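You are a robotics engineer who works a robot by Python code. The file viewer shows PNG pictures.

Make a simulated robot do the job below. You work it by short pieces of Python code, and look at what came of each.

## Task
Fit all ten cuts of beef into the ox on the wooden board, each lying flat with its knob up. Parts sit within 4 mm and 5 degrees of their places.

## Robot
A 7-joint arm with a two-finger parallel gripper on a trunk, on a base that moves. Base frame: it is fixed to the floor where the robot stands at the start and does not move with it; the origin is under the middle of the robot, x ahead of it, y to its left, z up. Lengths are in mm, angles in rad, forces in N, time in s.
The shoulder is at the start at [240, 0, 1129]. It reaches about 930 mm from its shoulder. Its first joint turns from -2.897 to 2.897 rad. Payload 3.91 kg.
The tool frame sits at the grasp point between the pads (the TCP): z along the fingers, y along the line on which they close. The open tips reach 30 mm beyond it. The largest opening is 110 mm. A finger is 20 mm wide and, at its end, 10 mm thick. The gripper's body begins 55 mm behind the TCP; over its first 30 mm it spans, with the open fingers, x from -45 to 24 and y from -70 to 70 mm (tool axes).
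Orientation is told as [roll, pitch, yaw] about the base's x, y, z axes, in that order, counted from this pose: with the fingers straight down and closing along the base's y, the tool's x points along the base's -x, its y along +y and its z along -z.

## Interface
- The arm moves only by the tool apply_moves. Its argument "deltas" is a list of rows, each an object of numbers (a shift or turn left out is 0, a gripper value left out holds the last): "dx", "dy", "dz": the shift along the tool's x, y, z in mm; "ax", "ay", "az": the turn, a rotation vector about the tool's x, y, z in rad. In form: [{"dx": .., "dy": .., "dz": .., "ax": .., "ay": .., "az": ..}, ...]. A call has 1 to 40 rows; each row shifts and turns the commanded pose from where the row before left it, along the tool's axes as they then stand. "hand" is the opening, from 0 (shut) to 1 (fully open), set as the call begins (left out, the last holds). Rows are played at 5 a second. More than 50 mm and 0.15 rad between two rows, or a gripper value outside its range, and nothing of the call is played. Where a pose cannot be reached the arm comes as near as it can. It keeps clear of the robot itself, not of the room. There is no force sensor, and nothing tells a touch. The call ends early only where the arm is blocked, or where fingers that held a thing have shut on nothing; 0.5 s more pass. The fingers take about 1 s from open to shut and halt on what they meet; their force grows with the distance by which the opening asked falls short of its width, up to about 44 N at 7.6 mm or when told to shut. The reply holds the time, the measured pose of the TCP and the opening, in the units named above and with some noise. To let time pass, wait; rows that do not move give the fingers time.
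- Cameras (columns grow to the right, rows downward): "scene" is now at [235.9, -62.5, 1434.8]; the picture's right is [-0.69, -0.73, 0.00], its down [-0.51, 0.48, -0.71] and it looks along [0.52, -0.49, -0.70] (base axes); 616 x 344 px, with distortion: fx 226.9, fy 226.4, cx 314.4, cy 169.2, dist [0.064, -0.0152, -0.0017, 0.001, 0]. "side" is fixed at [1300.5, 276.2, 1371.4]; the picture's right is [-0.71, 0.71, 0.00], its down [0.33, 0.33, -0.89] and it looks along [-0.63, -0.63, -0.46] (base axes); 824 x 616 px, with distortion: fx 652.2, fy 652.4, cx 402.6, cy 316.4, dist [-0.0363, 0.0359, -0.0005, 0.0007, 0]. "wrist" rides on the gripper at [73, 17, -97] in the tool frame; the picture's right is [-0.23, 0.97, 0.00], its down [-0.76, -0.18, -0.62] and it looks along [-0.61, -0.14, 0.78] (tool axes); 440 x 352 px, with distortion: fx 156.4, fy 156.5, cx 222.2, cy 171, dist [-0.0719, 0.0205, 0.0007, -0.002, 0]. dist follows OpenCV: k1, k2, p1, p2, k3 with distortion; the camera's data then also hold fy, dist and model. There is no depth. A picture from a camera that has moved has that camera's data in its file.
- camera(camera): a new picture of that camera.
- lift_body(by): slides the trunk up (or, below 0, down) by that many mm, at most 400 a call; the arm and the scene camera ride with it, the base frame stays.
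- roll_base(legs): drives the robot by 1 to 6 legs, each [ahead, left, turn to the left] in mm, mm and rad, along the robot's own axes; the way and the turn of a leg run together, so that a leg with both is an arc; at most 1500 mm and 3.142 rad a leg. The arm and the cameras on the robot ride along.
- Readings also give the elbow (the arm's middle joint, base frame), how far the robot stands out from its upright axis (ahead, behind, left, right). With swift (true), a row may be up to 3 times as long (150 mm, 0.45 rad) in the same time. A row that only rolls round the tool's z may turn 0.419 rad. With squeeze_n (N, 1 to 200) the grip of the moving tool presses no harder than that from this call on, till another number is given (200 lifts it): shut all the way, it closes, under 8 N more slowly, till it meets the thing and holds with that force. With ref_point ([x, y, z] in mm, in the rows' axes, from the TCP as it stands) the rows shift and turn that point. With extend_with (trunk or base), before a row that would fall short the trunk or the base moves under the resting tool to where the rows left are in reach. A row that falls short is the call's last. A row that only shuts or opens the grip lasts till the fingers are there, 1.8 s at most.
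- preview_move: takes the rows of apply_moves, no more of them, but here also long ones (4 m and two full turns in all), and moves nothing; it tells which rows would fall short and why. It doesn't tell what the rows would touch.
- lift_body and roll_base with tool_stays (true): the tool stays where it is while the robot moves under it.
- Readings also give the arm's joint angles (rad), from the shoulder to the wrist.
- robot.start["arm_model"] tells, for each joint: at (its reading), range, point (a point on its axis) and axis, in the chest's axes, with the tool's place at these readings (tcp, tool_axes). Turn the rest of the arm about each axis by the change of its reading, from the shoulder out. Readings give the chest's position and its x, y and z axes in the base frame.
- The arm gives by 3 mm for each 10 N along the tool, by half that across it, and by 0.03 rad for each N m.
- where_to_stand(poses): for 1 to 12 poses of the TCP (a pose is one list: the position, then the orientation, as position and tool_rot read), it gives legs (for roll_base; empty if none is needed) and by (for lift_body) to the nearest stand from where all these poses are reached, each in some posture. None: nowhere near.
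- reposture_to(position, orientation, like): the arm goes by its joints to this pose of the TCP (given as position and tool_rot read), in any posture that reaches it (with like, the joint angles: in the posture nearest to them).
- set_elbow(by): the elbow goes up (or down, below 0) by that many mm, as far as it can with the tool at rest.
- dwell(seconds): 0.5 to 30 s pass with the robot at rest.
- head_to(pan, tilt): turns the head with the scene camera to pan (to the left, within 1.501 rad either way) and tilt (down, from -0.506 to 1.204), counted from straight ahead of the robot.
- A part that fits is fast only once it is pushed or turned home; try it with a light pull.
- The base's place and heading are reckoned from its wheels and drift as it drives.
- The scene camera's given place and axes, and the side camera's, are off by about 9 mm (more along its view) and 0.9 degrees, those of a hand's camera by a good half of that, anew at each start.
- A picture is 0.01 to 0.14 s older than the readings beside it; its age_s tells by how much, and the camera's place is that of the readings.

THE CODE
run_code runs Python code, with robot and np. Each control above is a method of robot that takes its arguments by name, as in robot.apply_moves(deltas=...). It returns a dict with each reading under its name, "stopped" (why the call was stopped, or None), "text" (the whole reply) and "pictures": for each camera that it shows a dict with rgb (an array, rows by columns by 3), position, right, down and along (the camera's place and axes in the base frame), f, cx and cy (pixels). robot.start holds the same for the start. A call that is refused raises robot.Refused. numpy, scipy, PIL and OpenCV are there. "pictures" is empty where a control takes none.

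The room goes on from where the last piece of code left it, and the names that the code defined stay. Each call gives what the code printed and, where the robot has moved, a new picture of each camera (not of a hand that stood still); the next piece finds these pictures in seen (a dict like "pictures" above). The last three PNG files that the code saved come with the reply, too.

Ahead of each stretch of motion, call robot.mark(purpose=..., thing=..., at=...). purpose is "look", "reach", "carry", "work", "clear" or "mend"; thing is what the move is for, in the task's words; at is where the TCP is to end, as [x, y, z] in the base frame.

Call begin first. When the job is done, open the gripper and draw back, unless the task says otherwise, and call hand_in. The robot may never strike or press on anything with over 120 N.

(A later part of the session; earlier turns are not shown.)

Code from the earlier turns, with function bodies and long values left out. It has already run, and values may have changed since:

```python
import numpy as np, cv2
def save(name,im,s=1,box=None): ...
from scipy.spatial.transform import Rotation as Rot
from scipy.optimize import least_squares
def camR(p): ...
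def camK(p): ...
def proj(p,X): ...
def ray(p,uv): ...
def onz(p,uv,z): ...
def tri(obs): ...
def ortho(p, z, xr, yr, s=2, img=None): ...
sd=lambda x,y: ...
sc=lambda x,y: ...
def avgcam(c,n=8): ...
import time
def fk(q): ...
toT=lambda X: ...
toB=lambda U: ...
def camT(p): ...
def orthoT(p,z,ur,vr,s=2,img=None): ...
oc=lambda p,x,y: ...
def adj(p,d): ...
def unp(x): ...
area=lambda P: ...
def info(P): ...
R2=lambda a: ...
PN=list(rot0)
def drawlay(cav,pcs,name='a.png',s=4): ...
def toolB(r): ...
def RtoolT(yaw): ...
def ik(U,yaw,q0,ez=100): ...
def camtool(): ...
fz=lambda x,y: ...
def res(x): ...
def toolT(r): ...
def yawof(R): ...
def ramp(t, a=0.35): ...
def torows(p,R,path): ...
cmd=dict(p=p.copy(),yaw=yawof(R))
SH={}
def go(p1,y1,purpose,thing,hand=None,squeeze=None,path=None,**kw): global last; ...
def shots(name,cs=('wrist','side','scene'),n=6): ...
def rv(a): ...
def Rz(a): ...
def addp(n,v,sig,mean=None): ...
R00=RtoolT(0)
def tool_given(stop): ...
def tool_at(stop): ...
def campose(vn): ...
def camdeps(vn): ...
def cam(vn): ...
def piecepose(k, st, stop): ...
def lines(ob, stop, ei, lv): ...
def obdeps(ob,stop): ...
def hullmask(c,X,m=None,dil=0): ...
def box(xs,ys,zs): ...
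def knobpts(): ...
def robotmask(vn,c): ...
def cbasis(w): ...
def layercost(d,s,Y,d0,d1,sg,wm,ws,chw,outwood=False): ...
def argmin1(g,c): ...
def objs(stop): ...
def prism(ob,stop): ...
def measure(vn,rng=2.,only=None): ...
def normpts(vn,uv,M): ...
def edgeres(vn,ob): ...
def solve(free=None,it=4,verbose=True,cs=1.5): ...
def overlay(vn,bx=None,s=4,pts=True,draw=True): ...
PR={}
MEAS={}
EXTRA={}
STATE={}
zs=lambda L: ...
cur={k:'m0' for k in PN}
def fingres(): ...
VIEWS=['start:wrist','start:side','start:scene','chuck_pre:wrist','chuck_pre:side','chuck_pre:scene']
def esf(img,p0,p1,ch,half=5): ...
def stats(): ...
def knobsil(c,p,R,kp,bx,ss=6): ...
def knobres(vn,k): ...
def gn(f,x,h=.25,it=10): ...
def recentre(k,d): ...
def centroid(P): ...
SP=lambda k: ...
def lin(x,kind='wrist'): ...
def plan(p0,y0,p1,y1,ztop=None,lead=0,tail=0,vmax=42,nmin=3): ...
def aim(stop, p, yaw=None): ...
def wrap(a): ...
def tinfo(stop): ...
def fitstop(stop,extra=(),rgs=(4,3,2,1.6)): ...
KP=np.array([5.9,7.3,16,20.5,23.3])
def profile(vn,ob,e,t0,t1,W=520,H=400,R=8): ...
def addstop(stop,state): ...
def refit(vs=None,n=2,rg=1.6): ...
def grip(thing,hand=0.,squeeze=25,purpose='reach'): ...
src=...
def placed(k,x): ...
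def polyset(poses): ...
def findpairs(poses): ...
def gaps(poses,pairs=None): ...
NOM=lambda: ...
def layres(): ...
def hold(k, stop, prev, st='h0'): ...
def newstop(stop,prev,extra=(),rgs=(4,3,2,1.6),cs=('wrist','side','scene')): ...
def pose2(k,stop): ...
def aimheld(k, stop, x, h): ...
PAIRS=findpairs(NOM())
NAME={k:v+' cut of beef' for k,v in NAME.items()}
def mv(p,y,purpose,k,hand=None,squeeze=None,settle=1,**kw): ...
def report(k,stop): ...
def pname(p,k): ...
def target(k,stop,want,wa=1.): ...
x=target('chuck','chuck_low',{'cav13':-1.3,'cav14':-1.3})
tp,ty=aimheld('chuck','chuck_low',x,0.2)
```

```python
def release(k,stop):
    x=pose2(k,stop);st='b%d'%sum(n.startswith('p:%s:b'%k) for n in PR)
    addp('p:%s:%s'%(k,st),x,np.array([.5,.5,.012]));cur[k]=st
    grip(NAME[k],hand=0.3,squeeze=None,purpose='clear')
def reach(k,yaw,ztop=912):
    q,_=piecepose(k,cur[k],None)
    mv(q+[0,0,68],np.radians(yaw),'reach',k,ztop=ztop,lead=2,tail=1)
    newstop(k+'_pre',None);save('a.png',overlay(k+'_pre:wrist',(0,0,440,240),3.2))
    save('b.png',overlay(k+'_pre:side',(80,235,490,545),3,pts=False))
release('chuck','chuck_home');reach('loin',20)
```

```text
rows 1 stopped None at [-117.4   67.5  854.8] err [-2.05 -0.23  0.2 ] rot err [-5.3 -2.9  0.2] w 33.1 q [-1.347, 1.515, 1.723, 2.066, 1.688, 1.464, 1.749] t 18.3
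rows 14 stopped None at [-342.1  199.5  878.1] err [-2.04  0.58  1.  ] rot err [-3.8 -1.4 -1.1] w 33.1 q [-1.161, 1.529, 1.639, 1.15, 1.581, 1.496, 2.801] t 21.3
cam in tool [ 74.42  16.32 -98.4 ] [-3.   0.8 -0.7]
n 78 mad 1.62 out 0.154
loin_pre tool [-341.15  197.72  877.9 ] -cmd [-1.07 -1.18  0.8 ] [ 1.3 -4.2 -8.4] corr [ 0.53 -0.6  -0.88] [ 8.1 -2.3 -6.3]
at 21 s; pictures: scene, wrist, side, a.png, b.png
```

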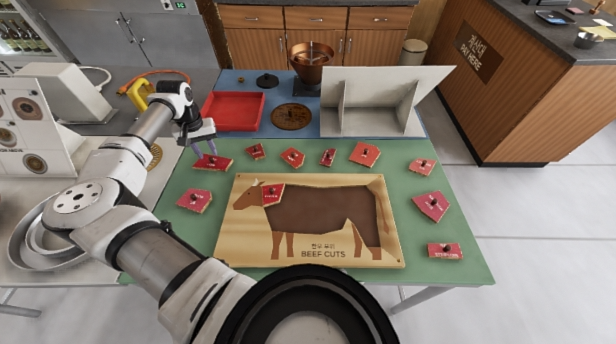

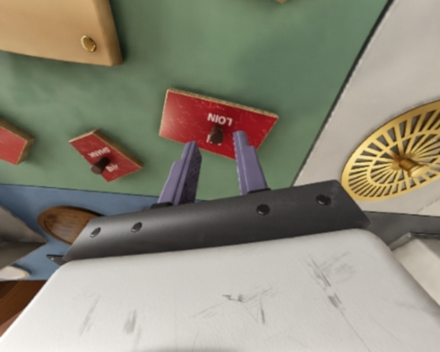

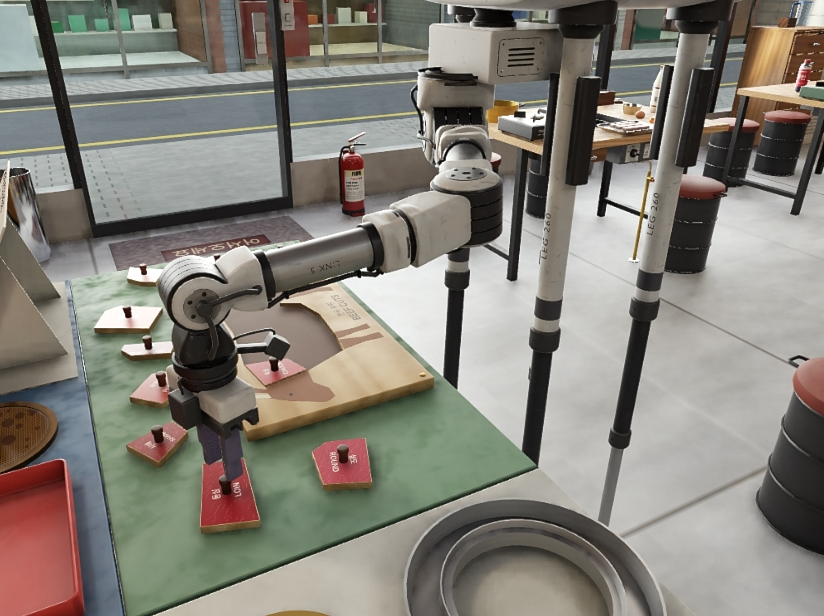

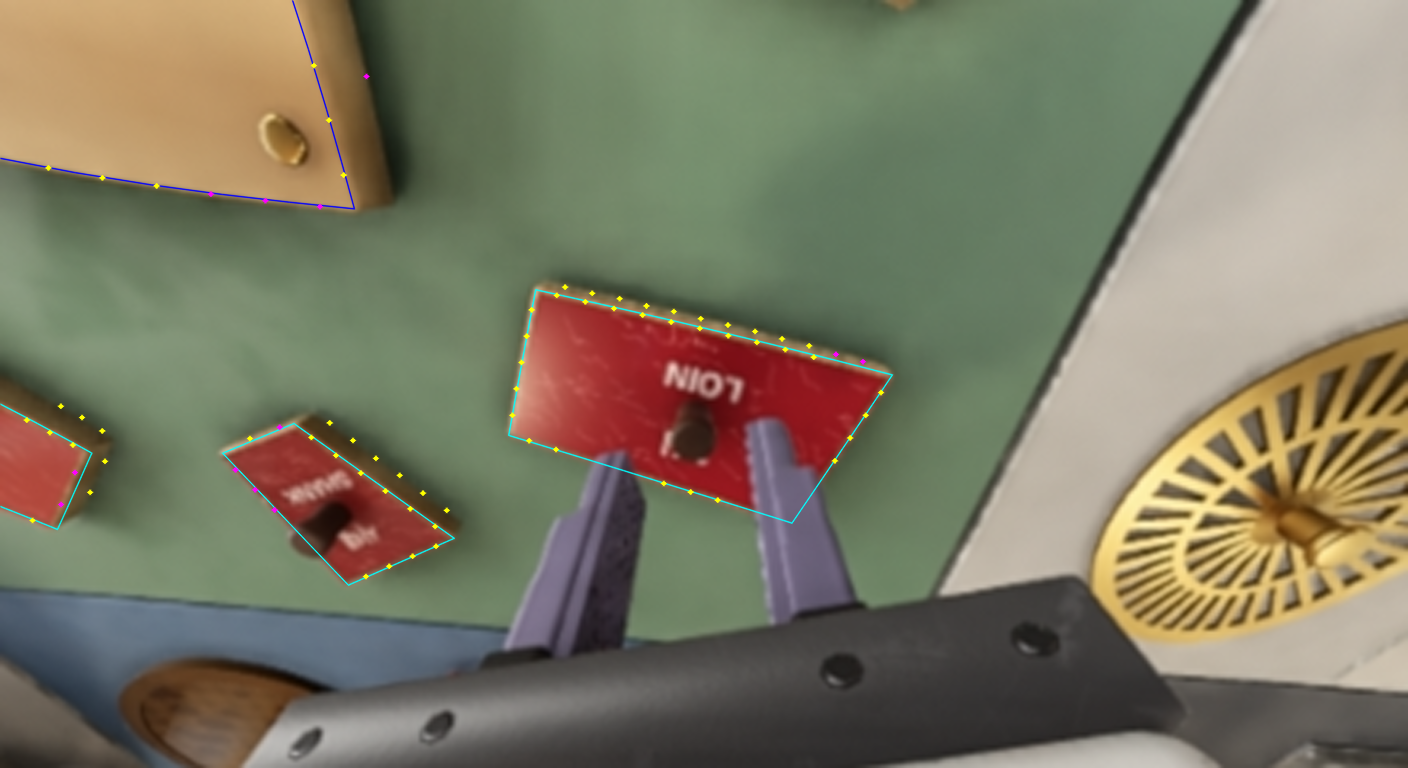

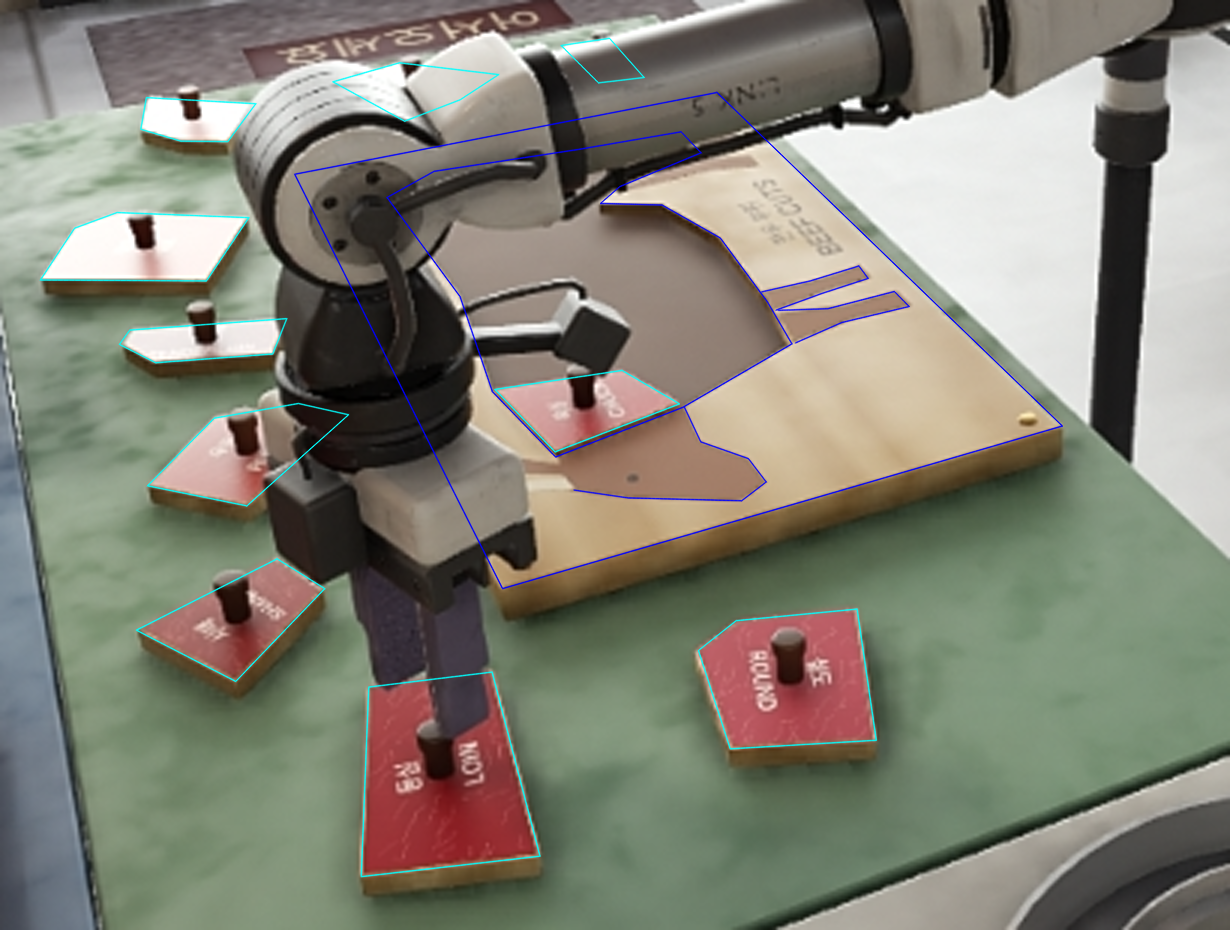

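```python
src=src.replace("'cav':[z[2],z[2],z[3]]","'cav':[z[2],z[2],z[4]]");exec(src)
addp('z',np.r_[PR['z'],PR['z'][3]],20);PR['z'][3]+=1.3
def reheld(k,stop,floor=False):
    # own in-hand pose for a stop at which the cut is pressed on something
    old='p:%s:%s'%(k,STATE[stop][k]);st='h_'+stop;n='p:%s:%s'%(k,st)
    if n not in PR:
        MEAS.pop((stop+':wrist',(k,STATE[stop][k])),None);STATE[stop][k]=st;addp(n,PR[old],np.array([3,3,.1,2,.1,.1]))
        def tie():
            d=PR[n]-PR[old];return np.array([(d[0]+18*d[5])/.15,(d[1]-18*d[4])/.3,d[2]/.03,d[3]/.3,d[4]/.02,d[5]/.015])
        EXTRA['tie:'+n]=([n,old],tie,False)
    if floor:
        def f():
            q,Q=piecepose(k,st,stop);return np.array([(q[2]-PR['z'][3]-PR['z'][1])/.2,Q[0,2]/.006,Q[1,2]/.006])
        EXTRA['lie:'+n]=([n,'t:'+stop,'z'],f,False)
    fitstop(stop,[n],(2,1.6))
reheld('chuck','chuck_home',True)
VIEWS.append('loin_pre:scene')
t=time.time();refit();print(time.time()-t,PR['z'].round(2),PR['gap'].round(2),PR['he'].round(4));report('chuck','chuck_home');report('chuck','loin_pre')
def knobfix(k,stop):
    f=knobres(stop+':wrist',k);d,e=gn(lambda x:f(x,KP),[0,0]);print('knob',d.round(2),round(e,1),'centroid',centroid(SP(k)).round(2));return d
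def pick(k,stop=None):
    stop=stop or k+'_pre';d=knobfix(k,stop);c=centroid(SP(k));assert np.hypot(*(d-c))<2
    d=(d+c)/2;recentre(k,d);PR['n:'+k][:2]+=R2(PR['n:'+k][2])@d
    q,_=piecepose(k,cur[k],stop);tp,ty=aim(stop,q+[0,0,35]+Rz(cmd['yaw'])@[.3,0,0]);print('step',(tp-cmd['p']).round(2))
    mv(tp,ty,'reach',k,ztop=cmd['p'][2],nmin=2,tail=2,settle=0)
    grip(NAME[k]);shots(k+'_grip',('wrist',))
    st='h%d'%sum(n.startswith('p:%s:h'%k) for n in PR);s2=k+'_grip';ms=cur[k];cur[k]=st;addstop(s2,cur)
    p0,R0=tool_at(stop);p0=p0+cmd['p']-SH[stop+':wrist']['cmd']['p'];g,G=tool_given(s2);PR['t:'+s2][:]=np.r_[p0-g,Rot.from_matrix(R0@G.T).as_rotvec()]
    q,Q=piecepose(k,ms,stop);Ru=R0@R00.T;d=Ru.T@(q-p0);M=Ru.T@Q;n='p:%s:%s'%(k,st)
    addp(n,[-.3,d[1],np.arctan2(M[1,0],M[0,0]),d[2],0,0],np.array([1,3,.1,2,.03,.03]))
    def f():
        q,Q=piecepose(k,st,s2);return np.array([(q[2]-PR['z'][0]-PR['z'][1])/.2,Q[0,2]/.004,Q[1,2]/.004])
    EXTRA['lie:'+n]=([n,'t:'+s2,'z'],f,False)
    fitstop(s2,[n],(3,3,2,1.6));VIEWS.append(s2+':wrist');print(n,PR[n].round(3))
    save('a.png',overlay(s2+':wrist',(0,0,440,240),3.2))
pick('loin')
```

```text
n 144 mad 0.84 out 0.014
chuck_home tool [-114.86   65.1   856.97] -cmd [ 0.49 -2.66  2.37] [-3.4 -0.3  0.7] corr [0.59 1.19 1.19] [2.6 3.1 0.9]
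n 1792 mad 0.48 out 0.019
5.140179872512817 [798.29  10.54 817.79 812.   810.15] [1.08 1.04] [ 5.8773  1.0459  2.3703  0.0076 -0.0024 -0.0027]
chuck off nominal [-1.06  0.35] 0.21 deg; h 0.01 tilt [-4.4 13.1]
  gaps {'cav13': [-0.05, 0.29], 'cav14': [0.33, 0.74]}
chuck off nominal [-1.18 -0.43] -0.32 deg; h 0.0 tilt [0. 0.]
  gaps {'cav13': [-0.01, -0.35], 'cav14': [1.48, 1.2]}
knob [-0.41 -0.3 ] 7.5 centroid [ 0.28 -0.06]
step [  1.17   1.13 -34.11]
rows 4 stopped None at [-339.7  199.9  844.3] err [-0.83 -0.13  1.31] rot err [-0.7  1.9 -0.1] w 33.1 q [-1.15, 1.484, 1.67, 1.133, 1.609, 1.447, 2.803] t 22.5
rows 1 stopped None at [-339.7  199.9  844.2] err [-0.83 -0.13  1.21] rot err [-0.7  1.9 -0.1] w 13.4 q [-1.15, 1.484, 1.67, 1.133, 1.609, 1.447, 2.803] t 24.4
cam in tool [ 74.04  15.89 -96.27] [-4.5  0.4 -0.3]
n 76 mad 0.49 out 0.039
loin_grip tool [-339.67  198.53  842.98] -cmd [-0.77 -1.5  -0.01] [-0.3 -0.9 -4.4] corr [-0.61 -0.57  0.34] [ 4.8 -2.2 -3.8]
p:loin:h0 [ -0.019   0.586  -0.476 -34.003   0.002   0.002]
at 24 s; pictures: scene, wrist, side, a.png
```

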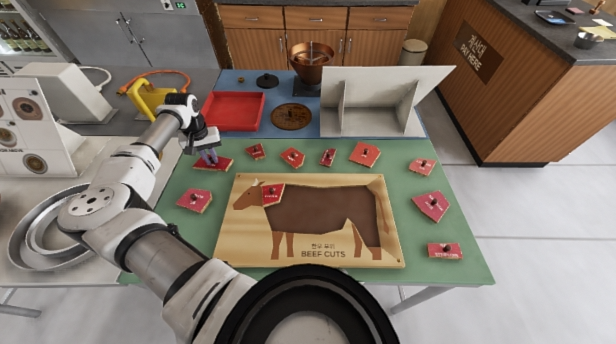

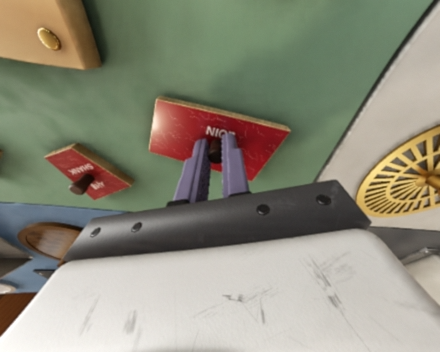

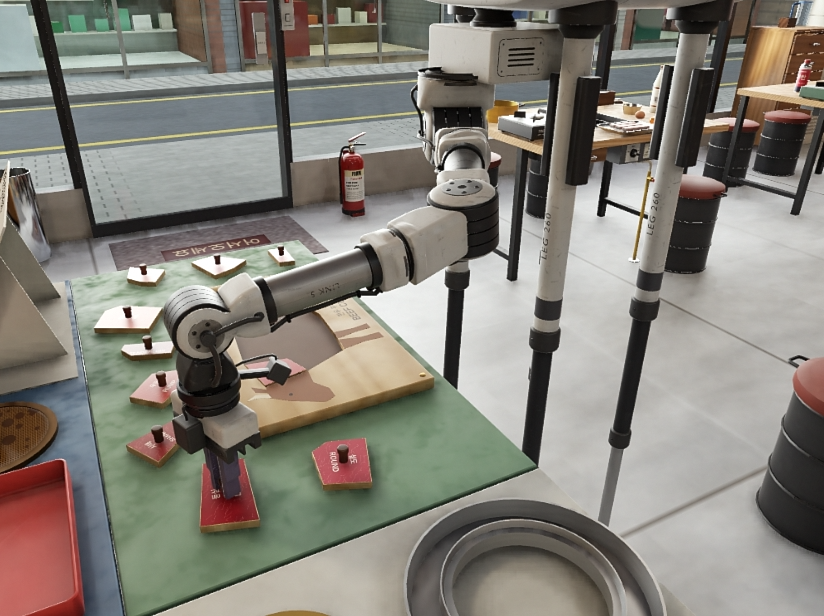

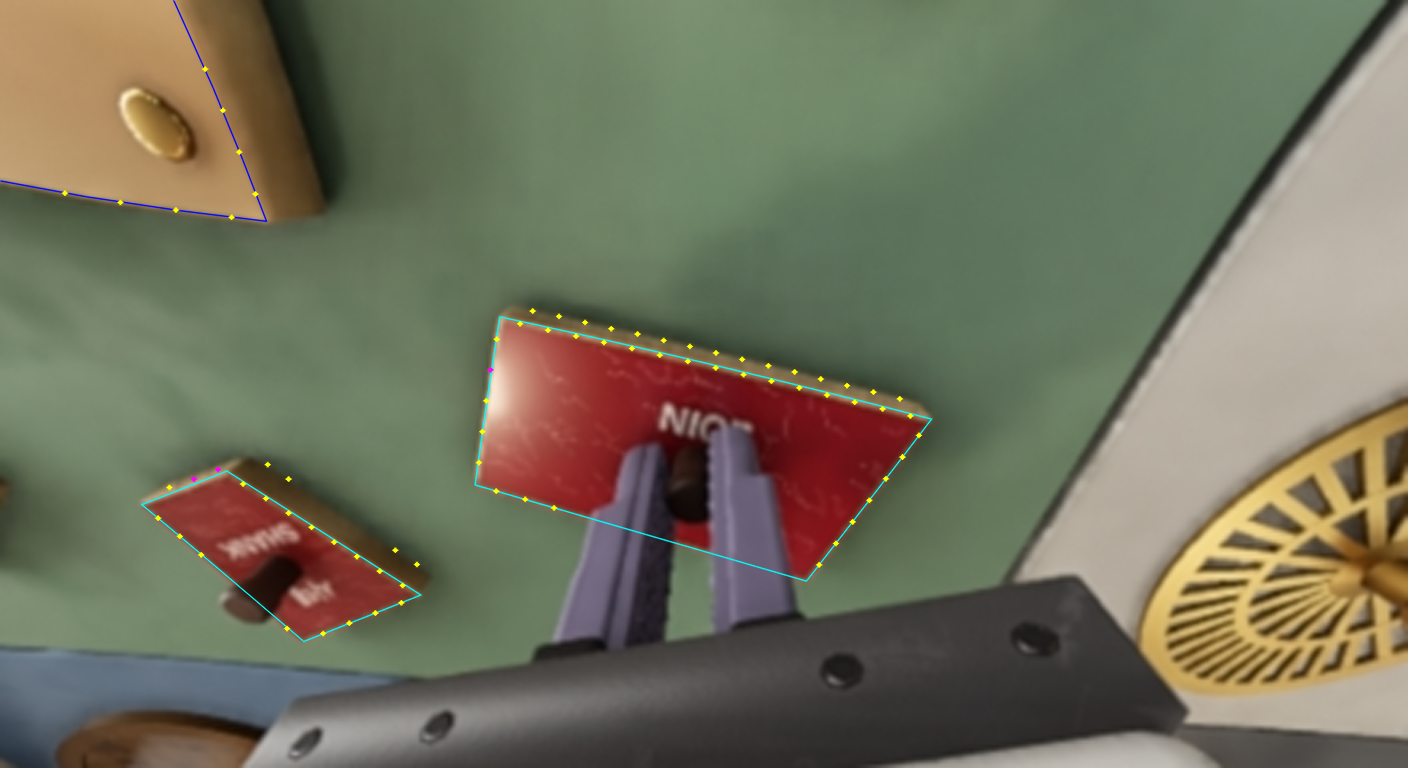

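```python
def clearance(k,path,margin=12):
    x=PR['p:%s:%s'%(k,cur[k])];P=[(cmd['p'],cmd['yaw'])]+path;worst=(99,None)
    for (a,ya),(b,yb) in zip(P[:-1],P[1:]):
        for t in np.linspace(0,1,6):
            p=a+(b-a)*t;y=ya+(yb-ya)*t;c=p[:2]+R2(y)@x[:2];poly=placed(k,np.r_[c,y+x[2]]).astype(np.float32);zb=p[2]+x[3]-PR['z'][1]
            for j in PN:
                if j==k: continue
                q,_=piecepose(j,cur[j],None)
                if cv2.pointPolygonTest(poly,(float(q[0]),float(q[1])),True)>-7.5-margin: worst=min(worst,(round(zb-q[2]-24,1),j))
            if cv2.intersectConvexConvex(poly,(SP('board')*1.02).astype(np.float32))[0]>0 and np.hypot(*(p-path[-1][0])[:2])>20: worst=min(worst,(round(zb-PR['z'][2]-5,1),'board'))
    return worst
def carry(k,off,h=17,ztop=912,lead=2,tail=2,margin=12):
    tp,ty=aimheld(k,k+'_grip',PR['n:'+k]+[*off,0],h);q,_=tool_at(k+'_grip');tp+=(q-cmd['p'])-ERRB
    kw=dict(ztop=ztop,lead=lead,tail=tail);path=plan(cmd['p'],cmd['yaw'],tp,ty,**kw);cl=clearance(k,path,margin);print('clear',cl,'yaw',np.degrees(ty).round(1))
    pv=robot.preview_move(deltas=torows(cmd['p'],RtoolT(cmd['yaw']),path))['text'];print(pv)
    assert cl[0]>8 and pv.startswith('every')
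    mv(tp,ty,'carry',k,**kw);s=k+'_over';newstop(s,None);refit(VIEWS[-4:]);tinfo(s);print(PR['z'].round(2),PR['gap'].round(2))
    for j in PN:
        if cur[j][0]=='b' and any({j,k}=={p[0],p[2]} for p in PAIRS): report(j,s)
    report(k,s);print('in hand d',MEAS[s+':wrist',(k,cur[k])]['d'].round(1));save('a.png',overlay(s+':wrist',(0,0,440,240),3.6))
ERRB=np.array([-1.5,-1.2,.6])
carry('loin',(2.5,-3))
```

```text
clear (np.float64(20.9), 'chuck') yaw 28.0
every row is in reach
rows 18 stopped None at [-23.   63.  872.4] err [-1.68 -0.39 -0.55] rot err [-0.5  0.9 -3.2] w 13.4 q [-1.164, 1.541, 1.7, 2.159, 1.669, 1.48, 1.653] t 28.1
cam in tool [ 75.44  15.56 -97.48] [-1.  -1.6 -1. ]
n 187 mad 0.85 out 0.043
loin_over tool [-22.47  62.58 872.38] -cmd [-1.17 -0.82 -0.57] [ 2.1  3.  -2.3] corr [-0.88  1.09  0.07] [4.  0.6 0.8]
n 2053 mad 0.49 out 0.018
loin_over tool [-22.34  62.53 872.45] -cmd [-1.04 -0.88 -0.5 ] [ 1.4  2.7 -1.7] corr [-0.75  1.03  0.14] [3.3 0.3 1.4]
[798.14  10.57 817.66 811.73 809.98] [1.16 1.11]
chuck off nominal [-0.71 -0.25] 0.23 deg; h -0.0 tilt [0. 0.]
  gaps {'cav13': [0.21, 0.62], 'cav14': [1.02, 1.47]}
loin off nominal [ 2.57 -2.55] 0.1 deg; h 16.04 tilt [ 4.  -2.5]
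  gaps {'chuck': [4.91, 4.83], 'cav0': [3.23, 3.35]}
in hand d [-0.   0.3  0.   0.2  0.1  0.1  0.  -0.2 -0.  -0.  -0.2 -0.1 -0.1 -0.   0.1  0.1  0.1 -0.  -0.  -0.1  0.   0.   0.1  0.1  0.  -0.   0.   0.1 -0.1  0.  -0.1  0.1 -0.1
  0.1 -0.   0.1 -0.1  0.   0.3  0.2 -0.1  0.1 -0.1  0. ]
at 28 s; pictures: scene, wrist, side, a.png
```

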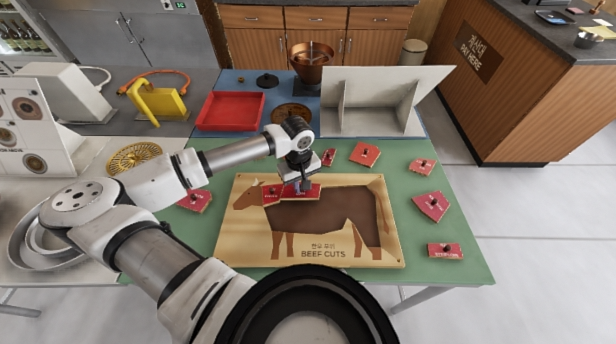

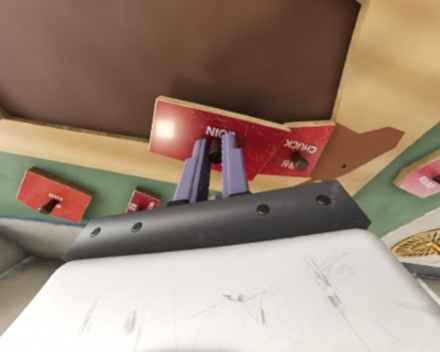

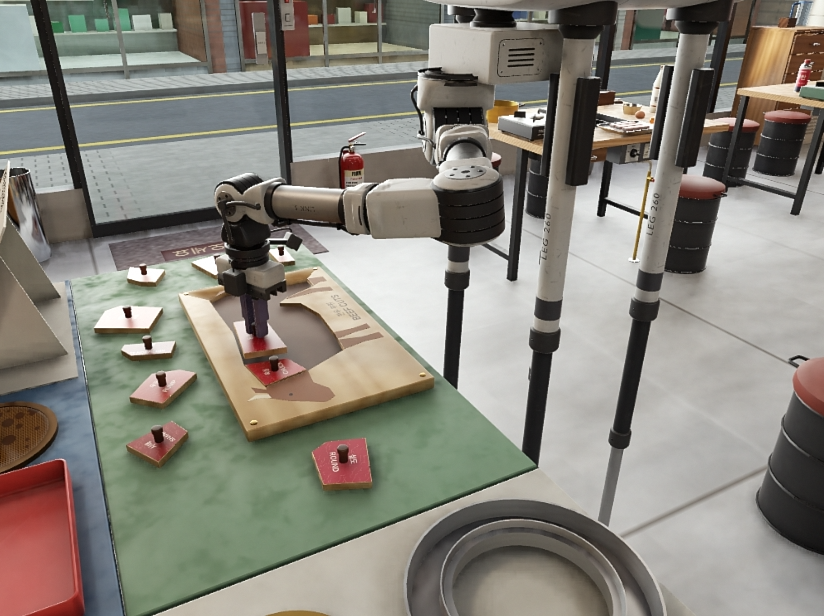

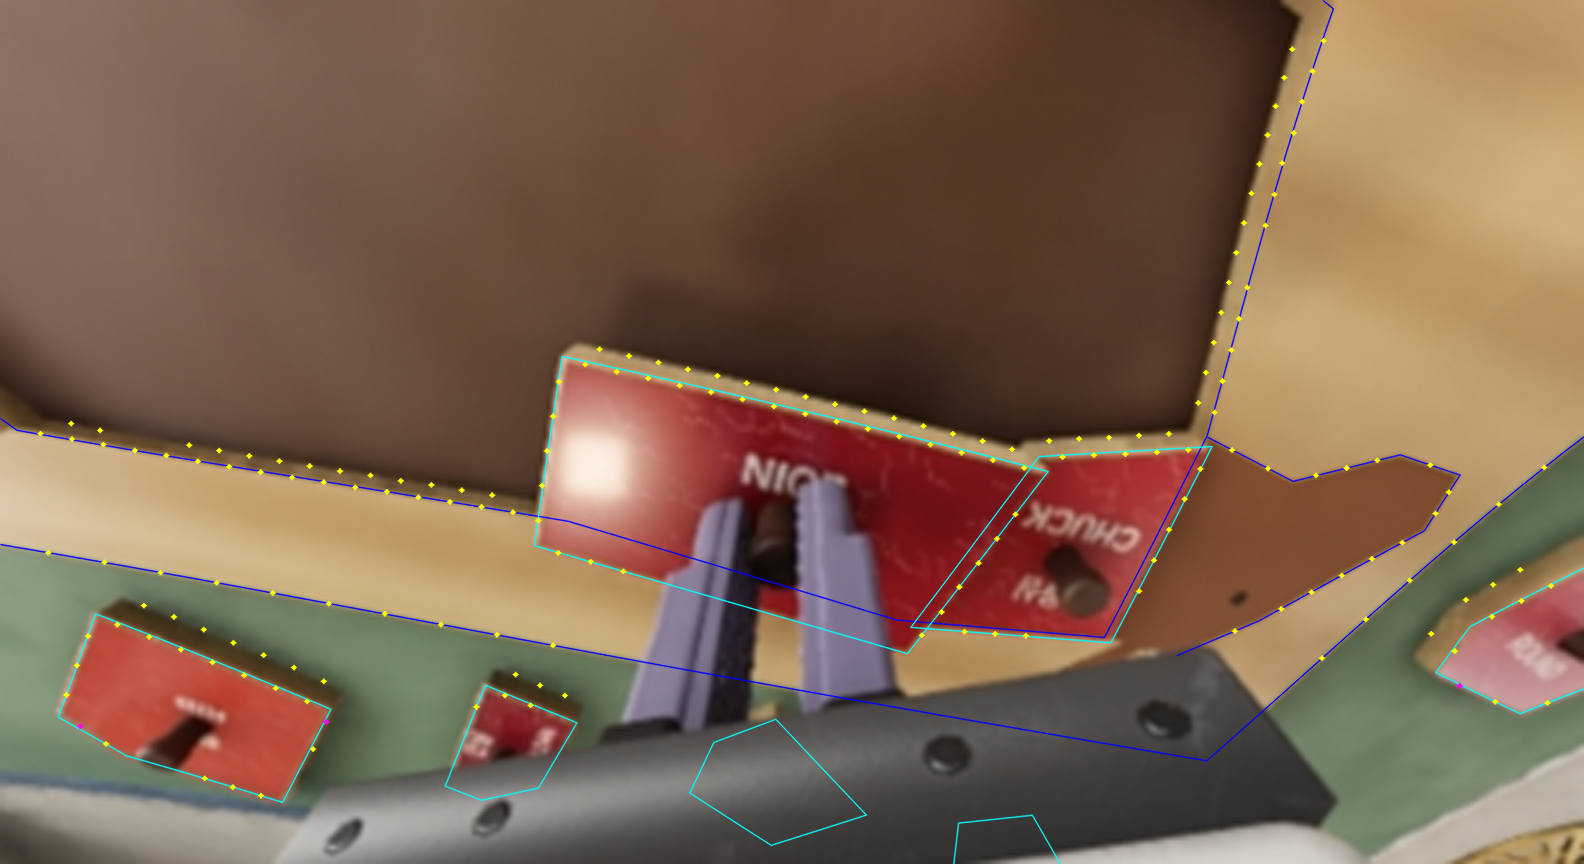

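```python
def seat(k,stop,xin,xend,hend=.2,name=None):
    p1,y1=aimheld(k,stop,xin,.9);p2,y2=aimheld(k,stop,xend,hend);p0,y0=cmd['p'],cmd['yaw'];path=[]
    print('steps',(p1-p0).round(2),round(y1-y0,4),(p2-p1).round(2),round(y2-y1,4))
    for a,b,c in((.6,.06,0),(1,.27,0),(1,.58,0),(1,.86,0),(1,1,.2),(1,1,.7),(1,1,1),(1,1,1)):
        p=p0+(p1-p0)*[a,a,b]+(p2-p1)*c;path.append((p,y0+(y1-y0)*a+(y2-y1)*c))
    go(p2,y2,'carry',NAME[k],path=path);look(k,name or k+'_home')
def look(k,s):
    newstop(s,None);reheld(k,s)
    nb=[j for j in PN if cur[j][0]=='b' and any({j,k}=={p[0],p[2]} for p in PAIRS)]
    for j in nb:
        if (s+':wrist',(j,cur[j])) in MEAS: print(j,'d',MEAS[s+':wrist',(j,cur[j])]['d'].round(1))
    report(k,s);print('in hand change',(PR['p:%s:%s'%(k,STATE[s][k])]-PR['p:%s:%s'%(k,cur[k])]).round(3));save('a.png',overlay(s+':wrist',(0,0,440,240),3.6))
xin=target('loin','loin_over',{'chuck':4,'cav0':3});xe=target('loin','loin_over',{'chuck':-1,'cav0':-1})
seat('loin','loin_over',xin,xe)
```

```text
target off nominal [ 1.757 -2.161  0.001] [[4.0, 4.0], [3.0, 3.0]]
target off nominal [-2.526  2.315  0.001] [[-1.0, -1.0], [-1.0, -1.0]]
steps [ -0.81   0.38 -15.14] -0.0011 [-4.28  4.48 -0.7 ] -0.0
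rows 8 stopped None at [-27.2  65.9 857.3] err [-0.83 -2.38  0.2 ] rot err [-5.   3.  -2.1] w 13.4 q [-1.162, 1.525, 1.735, 2.133, 1.695, 1.459, 1.674] t 30.1
cam in tool [ 73.64  15.15 -96.4 ] [-1.6 -0.3  1.2]
n 188 mad 1.09 out 0.128
loin_home tool [-26.78  66.29 856.36] -cmd [-0.38 -1.98 -0.74] [-2.7  1.6 -1.7] corr [-0.63  0.16  0.28] [ 3.7 -0.5 -0.7]
n 188 mad 0.64 out 0.027
loin_home tool [-26.77  66.29 856.36] -cmd [-0.37 -1.98 -0.74] [-2.8  1.6 -1.7] corr [-0.63  0.17  0.29] [ 3.7 -0.5 -0.7]
chuck d [-0.4 -0.4 -0.3 -0.3 -0.1  0.2 -0.  -0.  -0.2  0.1 -0.1  0.1 -0.2  0.  -0.2  0.8  0.4  0.4  0.2  0.  -0.   0.2 -0. ]
loin off nominal [-1.74  0.15] 0.73 deg; h 1.33 tilt [15.8 29.7]
  gaps {'chuck': [0.65, -0.17], 'cav0': [0.33, 1.68]}
in hand change [-0.361 -0.85   0.012  1.371 -0.019  0.025]
at 30 s; pictures: scene, wrist, side, a.png
```

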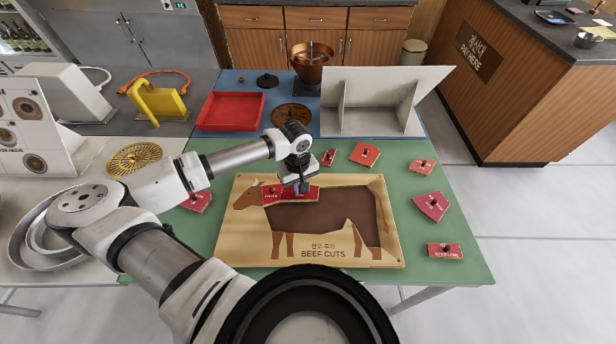

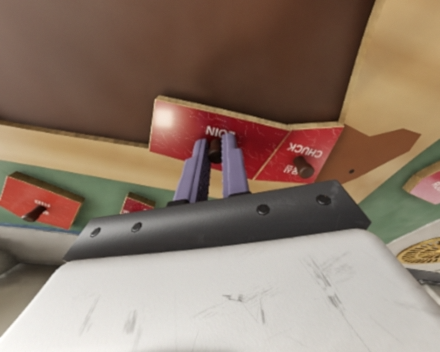

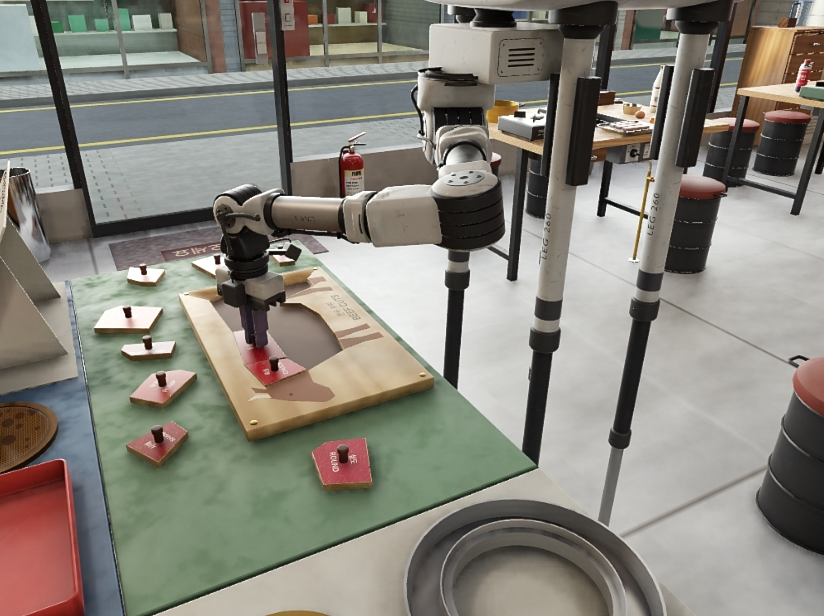

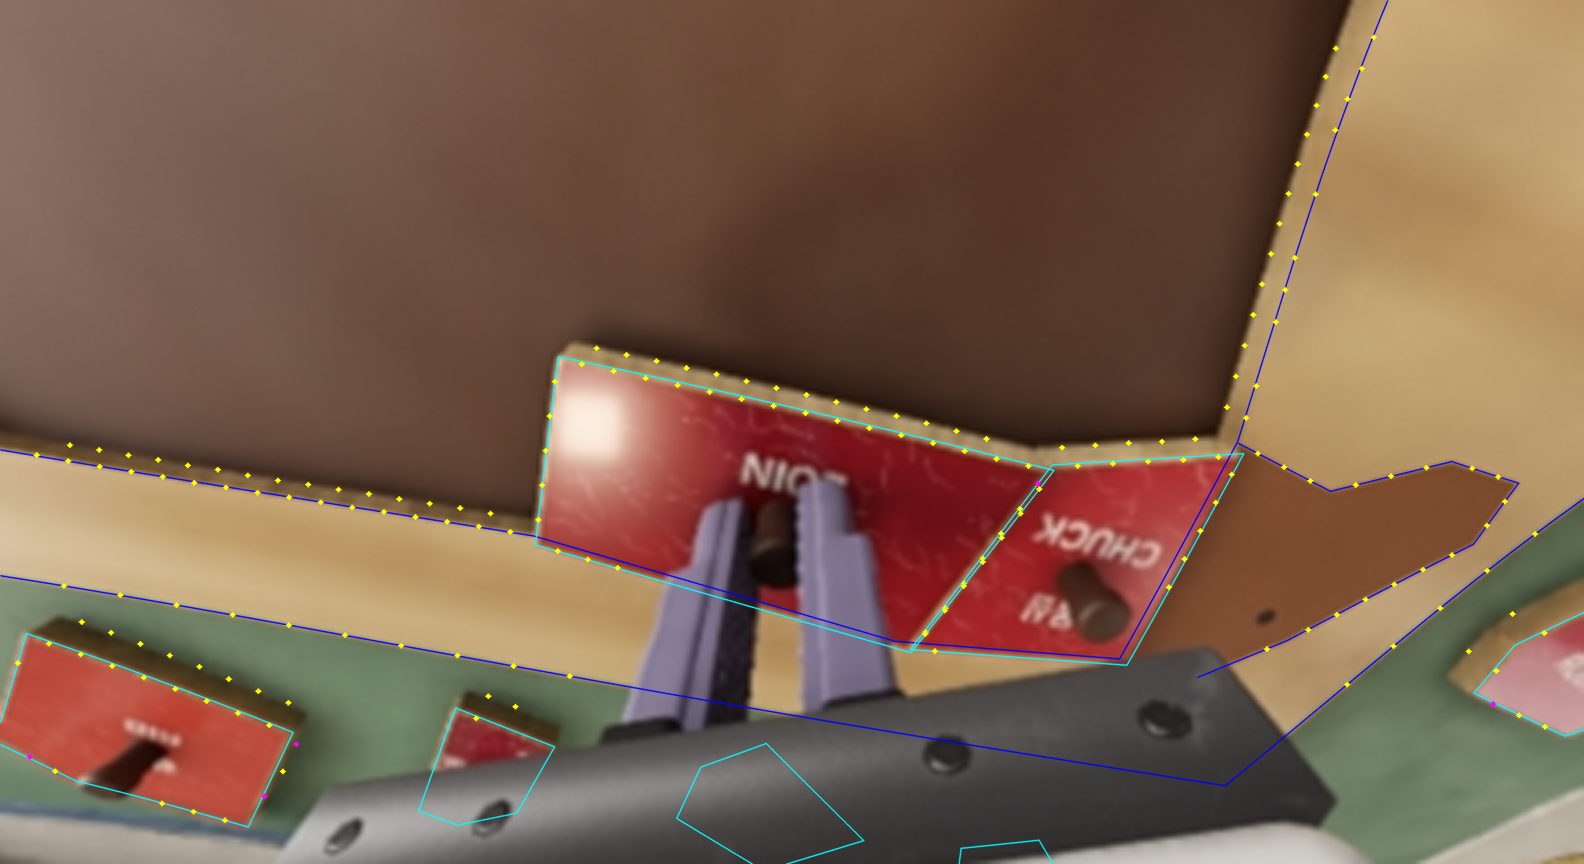

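```python
def renew(j,sg=.6):
    x=PR['p:%s:%s'%(j,cur[j])][:3].copy();st='b%d'%sum(n.startswith('p:%s:b'%j) for n in PR);addp('p:%s:%s'%(j,st),x,np.array([sg,sg,.015]));cur[j]=st
def dropview(vn):
    if vn in VIEWS: VIEWS.remove(vn)
    for key in [q for q in MEAS if q[0]==vn]: MEAS.pop(key)
def release(k,stop,nb=()):
    x=pose2(k,stop);st='b%d'%sum(n.startswith('p:%s:b'%k) for n in PR)
    addp('p:%s:%s'%(k,st),x,np.array([.6,.6,.015]));cur[k]=st;dropview(stop+':wrist')
    for j in nb: renew(j)
    grip(NAME[k],hand=0.3,squeeze=None,purpose='clear')
def reach(k,yaw,ztop=912):
    q,_=piecepose(k,cur[k],None);s=k+'_pre'
    mv(q+[0,0,68]-ERRB,np.radians(yaw),'reach',k,ztop=ztop,lead=2,tail=1)
    newstop(s,None);save('a.png',overlay(s+':wrist',(0,0,440,240),3.2))
    save('b.png',overlay(s+':side',(80,235,490,545),3,pts=False))
release('loin','loin_home',['chuck']);reach('blade',97)
```

```text
rows 1 stopped None at [-27.4  69.5 857.4] err [-1.02  1.23  0.3 ] rot err [-5.   3.  -2.1] w 32.2 q [-1.161, 1.525, 1.735, 2.128, 1.693, 1.461, 1.679] t 30.9
rows 19 stopped None at [386.1  37.2 876.6] err [-1.02  1.29  0.49] rot err [-3.1  0.6  2. ] w 32.2 q [-0.061, 1.532, 1.642, 1.693, 1.616, 1.503, -0.19] t 35.0
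cam in tool [ 73.99  17.36 -97.32] [-5.1 -0.9  0.1]
n 92 mad 3.4 out 0.424
blade_pre tool [384.67  37.94 876.08] -cmd [-2.46  2.01 -0.03] [ 1.5 -3.3  1.5] corr [-2.53  1.88  0.03] [ 5.8  1.1 -1.2]
at 35 s; pictures: scene, wrist, side, a.png, b.png
```

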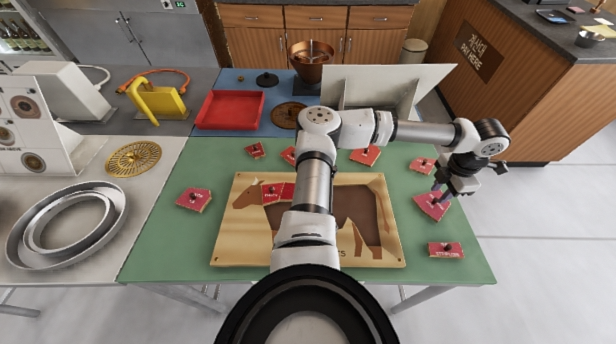

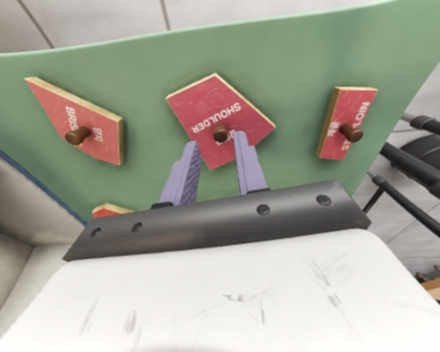

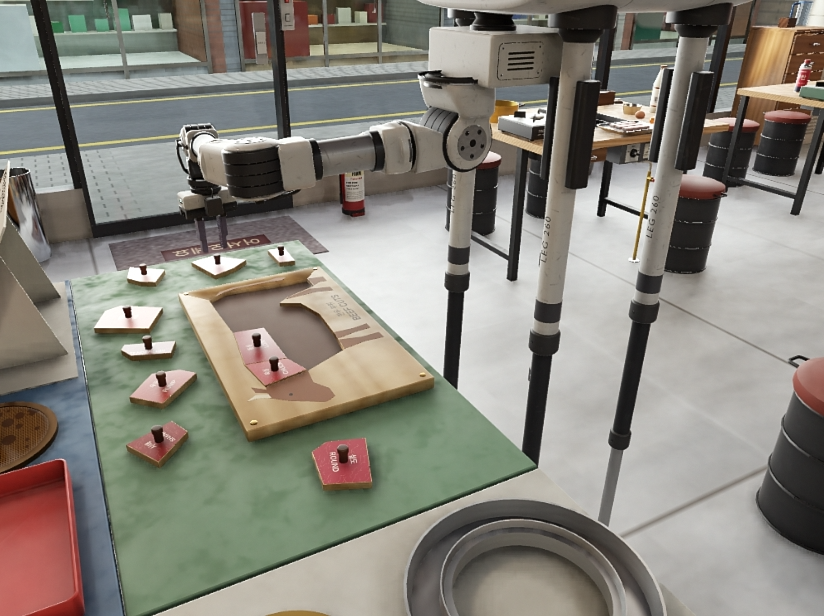

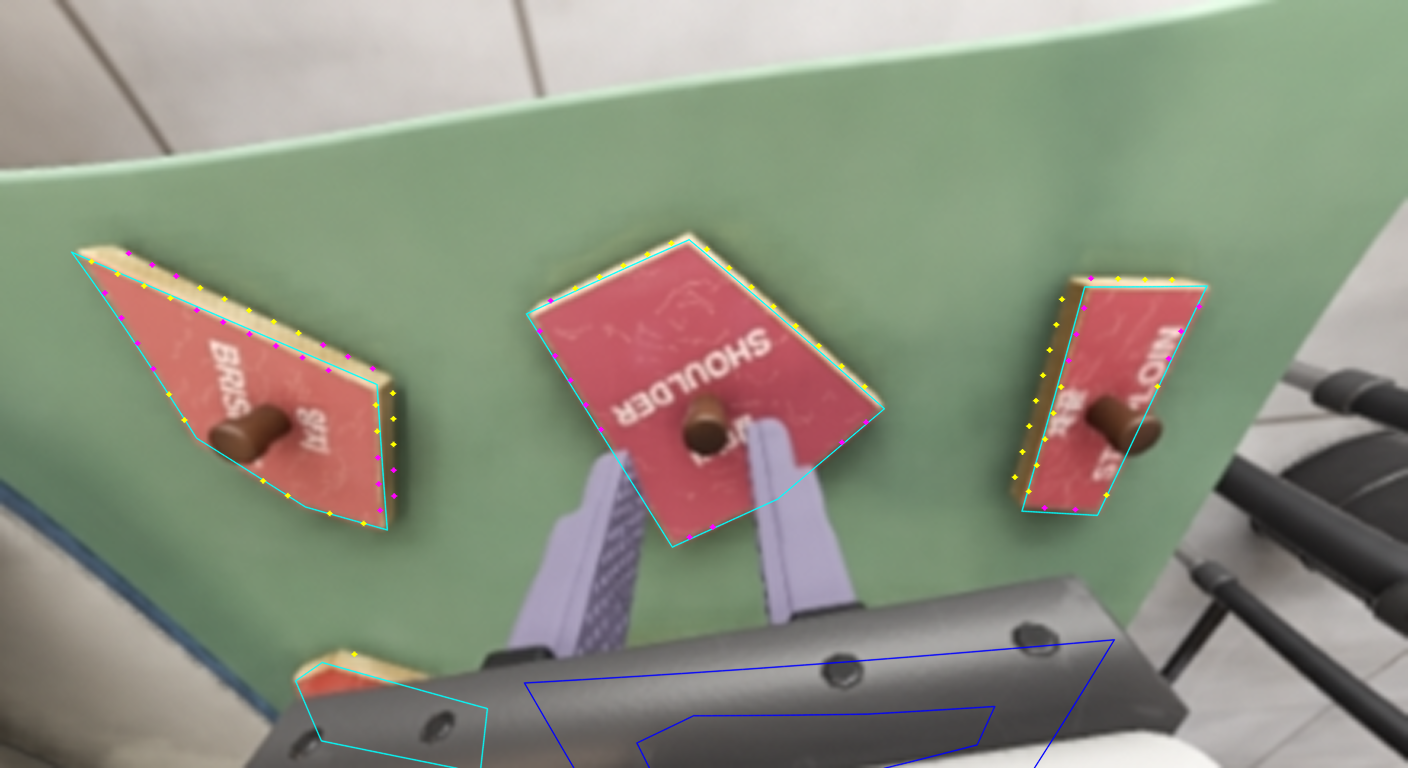

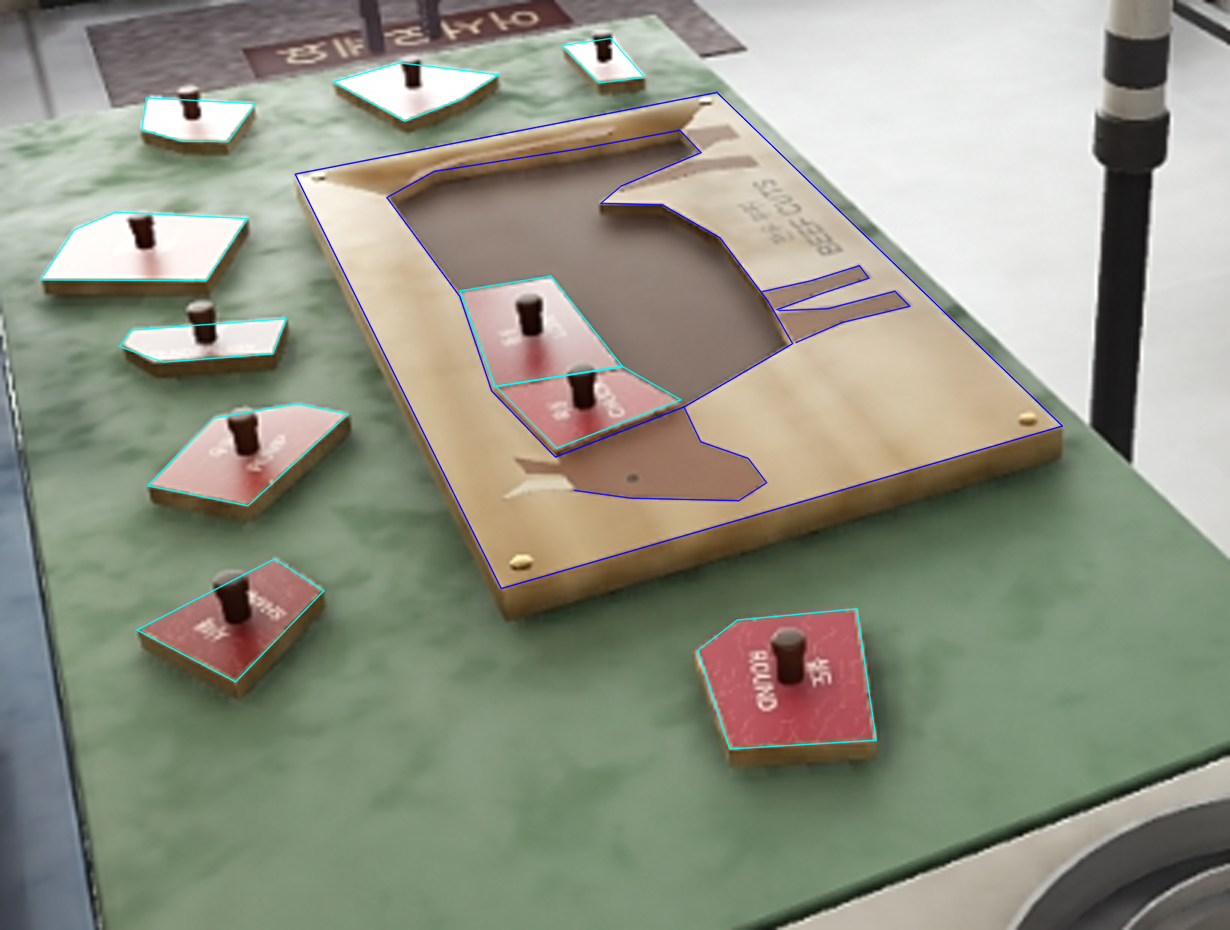

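```python
def absorb(s,more=()):
    for v in more:
        if s+':'+v not in VIEWS: VIEWS.append(s+':'+v)
    vs=[s+':wrist']+[s+':'+v for v in more]
    for vn in vs: measure(vn,2.4)
    solve(it=2,cs=5,verbose=False);refit(vs);tinfo(s);print(PR['z'].round(2),PR['gap'].round(2),PR['he'].round(4),'lay',np.std(layres()).round(2))
    r=np.concatenate([edgeres(*q) for q in MEAS if q[0]==s+':wrist']);print('this view',len(r),(1.48*np.median(abs(r))).round(2),(abs(r)>3).mean().round(2))
    for j in PN:
        if cur[j][0]=='b': report(j,s)
absorb('blade_pre',['side']);pick('blade')
```

```text
n 2398 mad 0.52 out 0.018
blade_pre tool [385.57  37.5  876.55] -cmd [-1.55  1.56  0.44] [-2.   0.2 -0.8] corr [-1.63  1.43  0.5 ] [ 2.3  4.5 -3.5]
[797.76  10.68 817.42 810.62 809.74] [1.38 1.29] [ 5.8596  0.9128  2.3321  0.008  -0.0015 -0.0047] lay 0.48
this view 93 0.76 0.04
chuck off nominal [-2.62  0.85] 0.35 deg; h -0.0 tilt [0. 0.]
  gaps {'loin': [0.7, 0.37], 'cav13': [-1.34, -0.79], 'cav14': [-0.26, 0.38]}
loin off nominal [-3.68  0.61] 0.45 deg; h -0.0 tilt [0. 0.]
  gaps {'chuck': [0.7, 0.37], 'cav0': [0.54, 1.4]}
knob [0.27 0.36] 11.1 centroid [ 0.16 -0.51]
step [  0.63  -2.99 -33.1 ]
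rows 4 stopped None at [386.1  33.6 843.1] err [-1.66  0.6   0.09] rot err [-3.1  0.6  2. ] w 32.2 q [-0.052, 1.491, 1.691, 1.686, 1.66, 1.461, -0.195] t 36.1
rows 1 stopped None at [386.6  33.5 843.1] err [-1.13  0.56  0.09] rot err [-3.1  0.6  2. ] w 13.4 q [-0.051, 1.491, 1.691, 1.684, 1.66, 1.461, -0.195] t 37.5
cam in tool [ 72.75  18.39 -96.32] [-3.  -0.7 -1.5]
n 100 mad 0.86 out 0.04
blade_grip tool [387.12  33.45 843.08] -cmd [-0.63  0.5   0.07] [-1.8  2.5 -0.7] corr [0.69 2.23 1.38] [ 3.2  4.7 -2. ]
p:blade:h0 [  0.462   0.458   0.261 -34.762  -0.002  -0.   ]
at 38 s; pictures: scene, wrist, side, a.png
```

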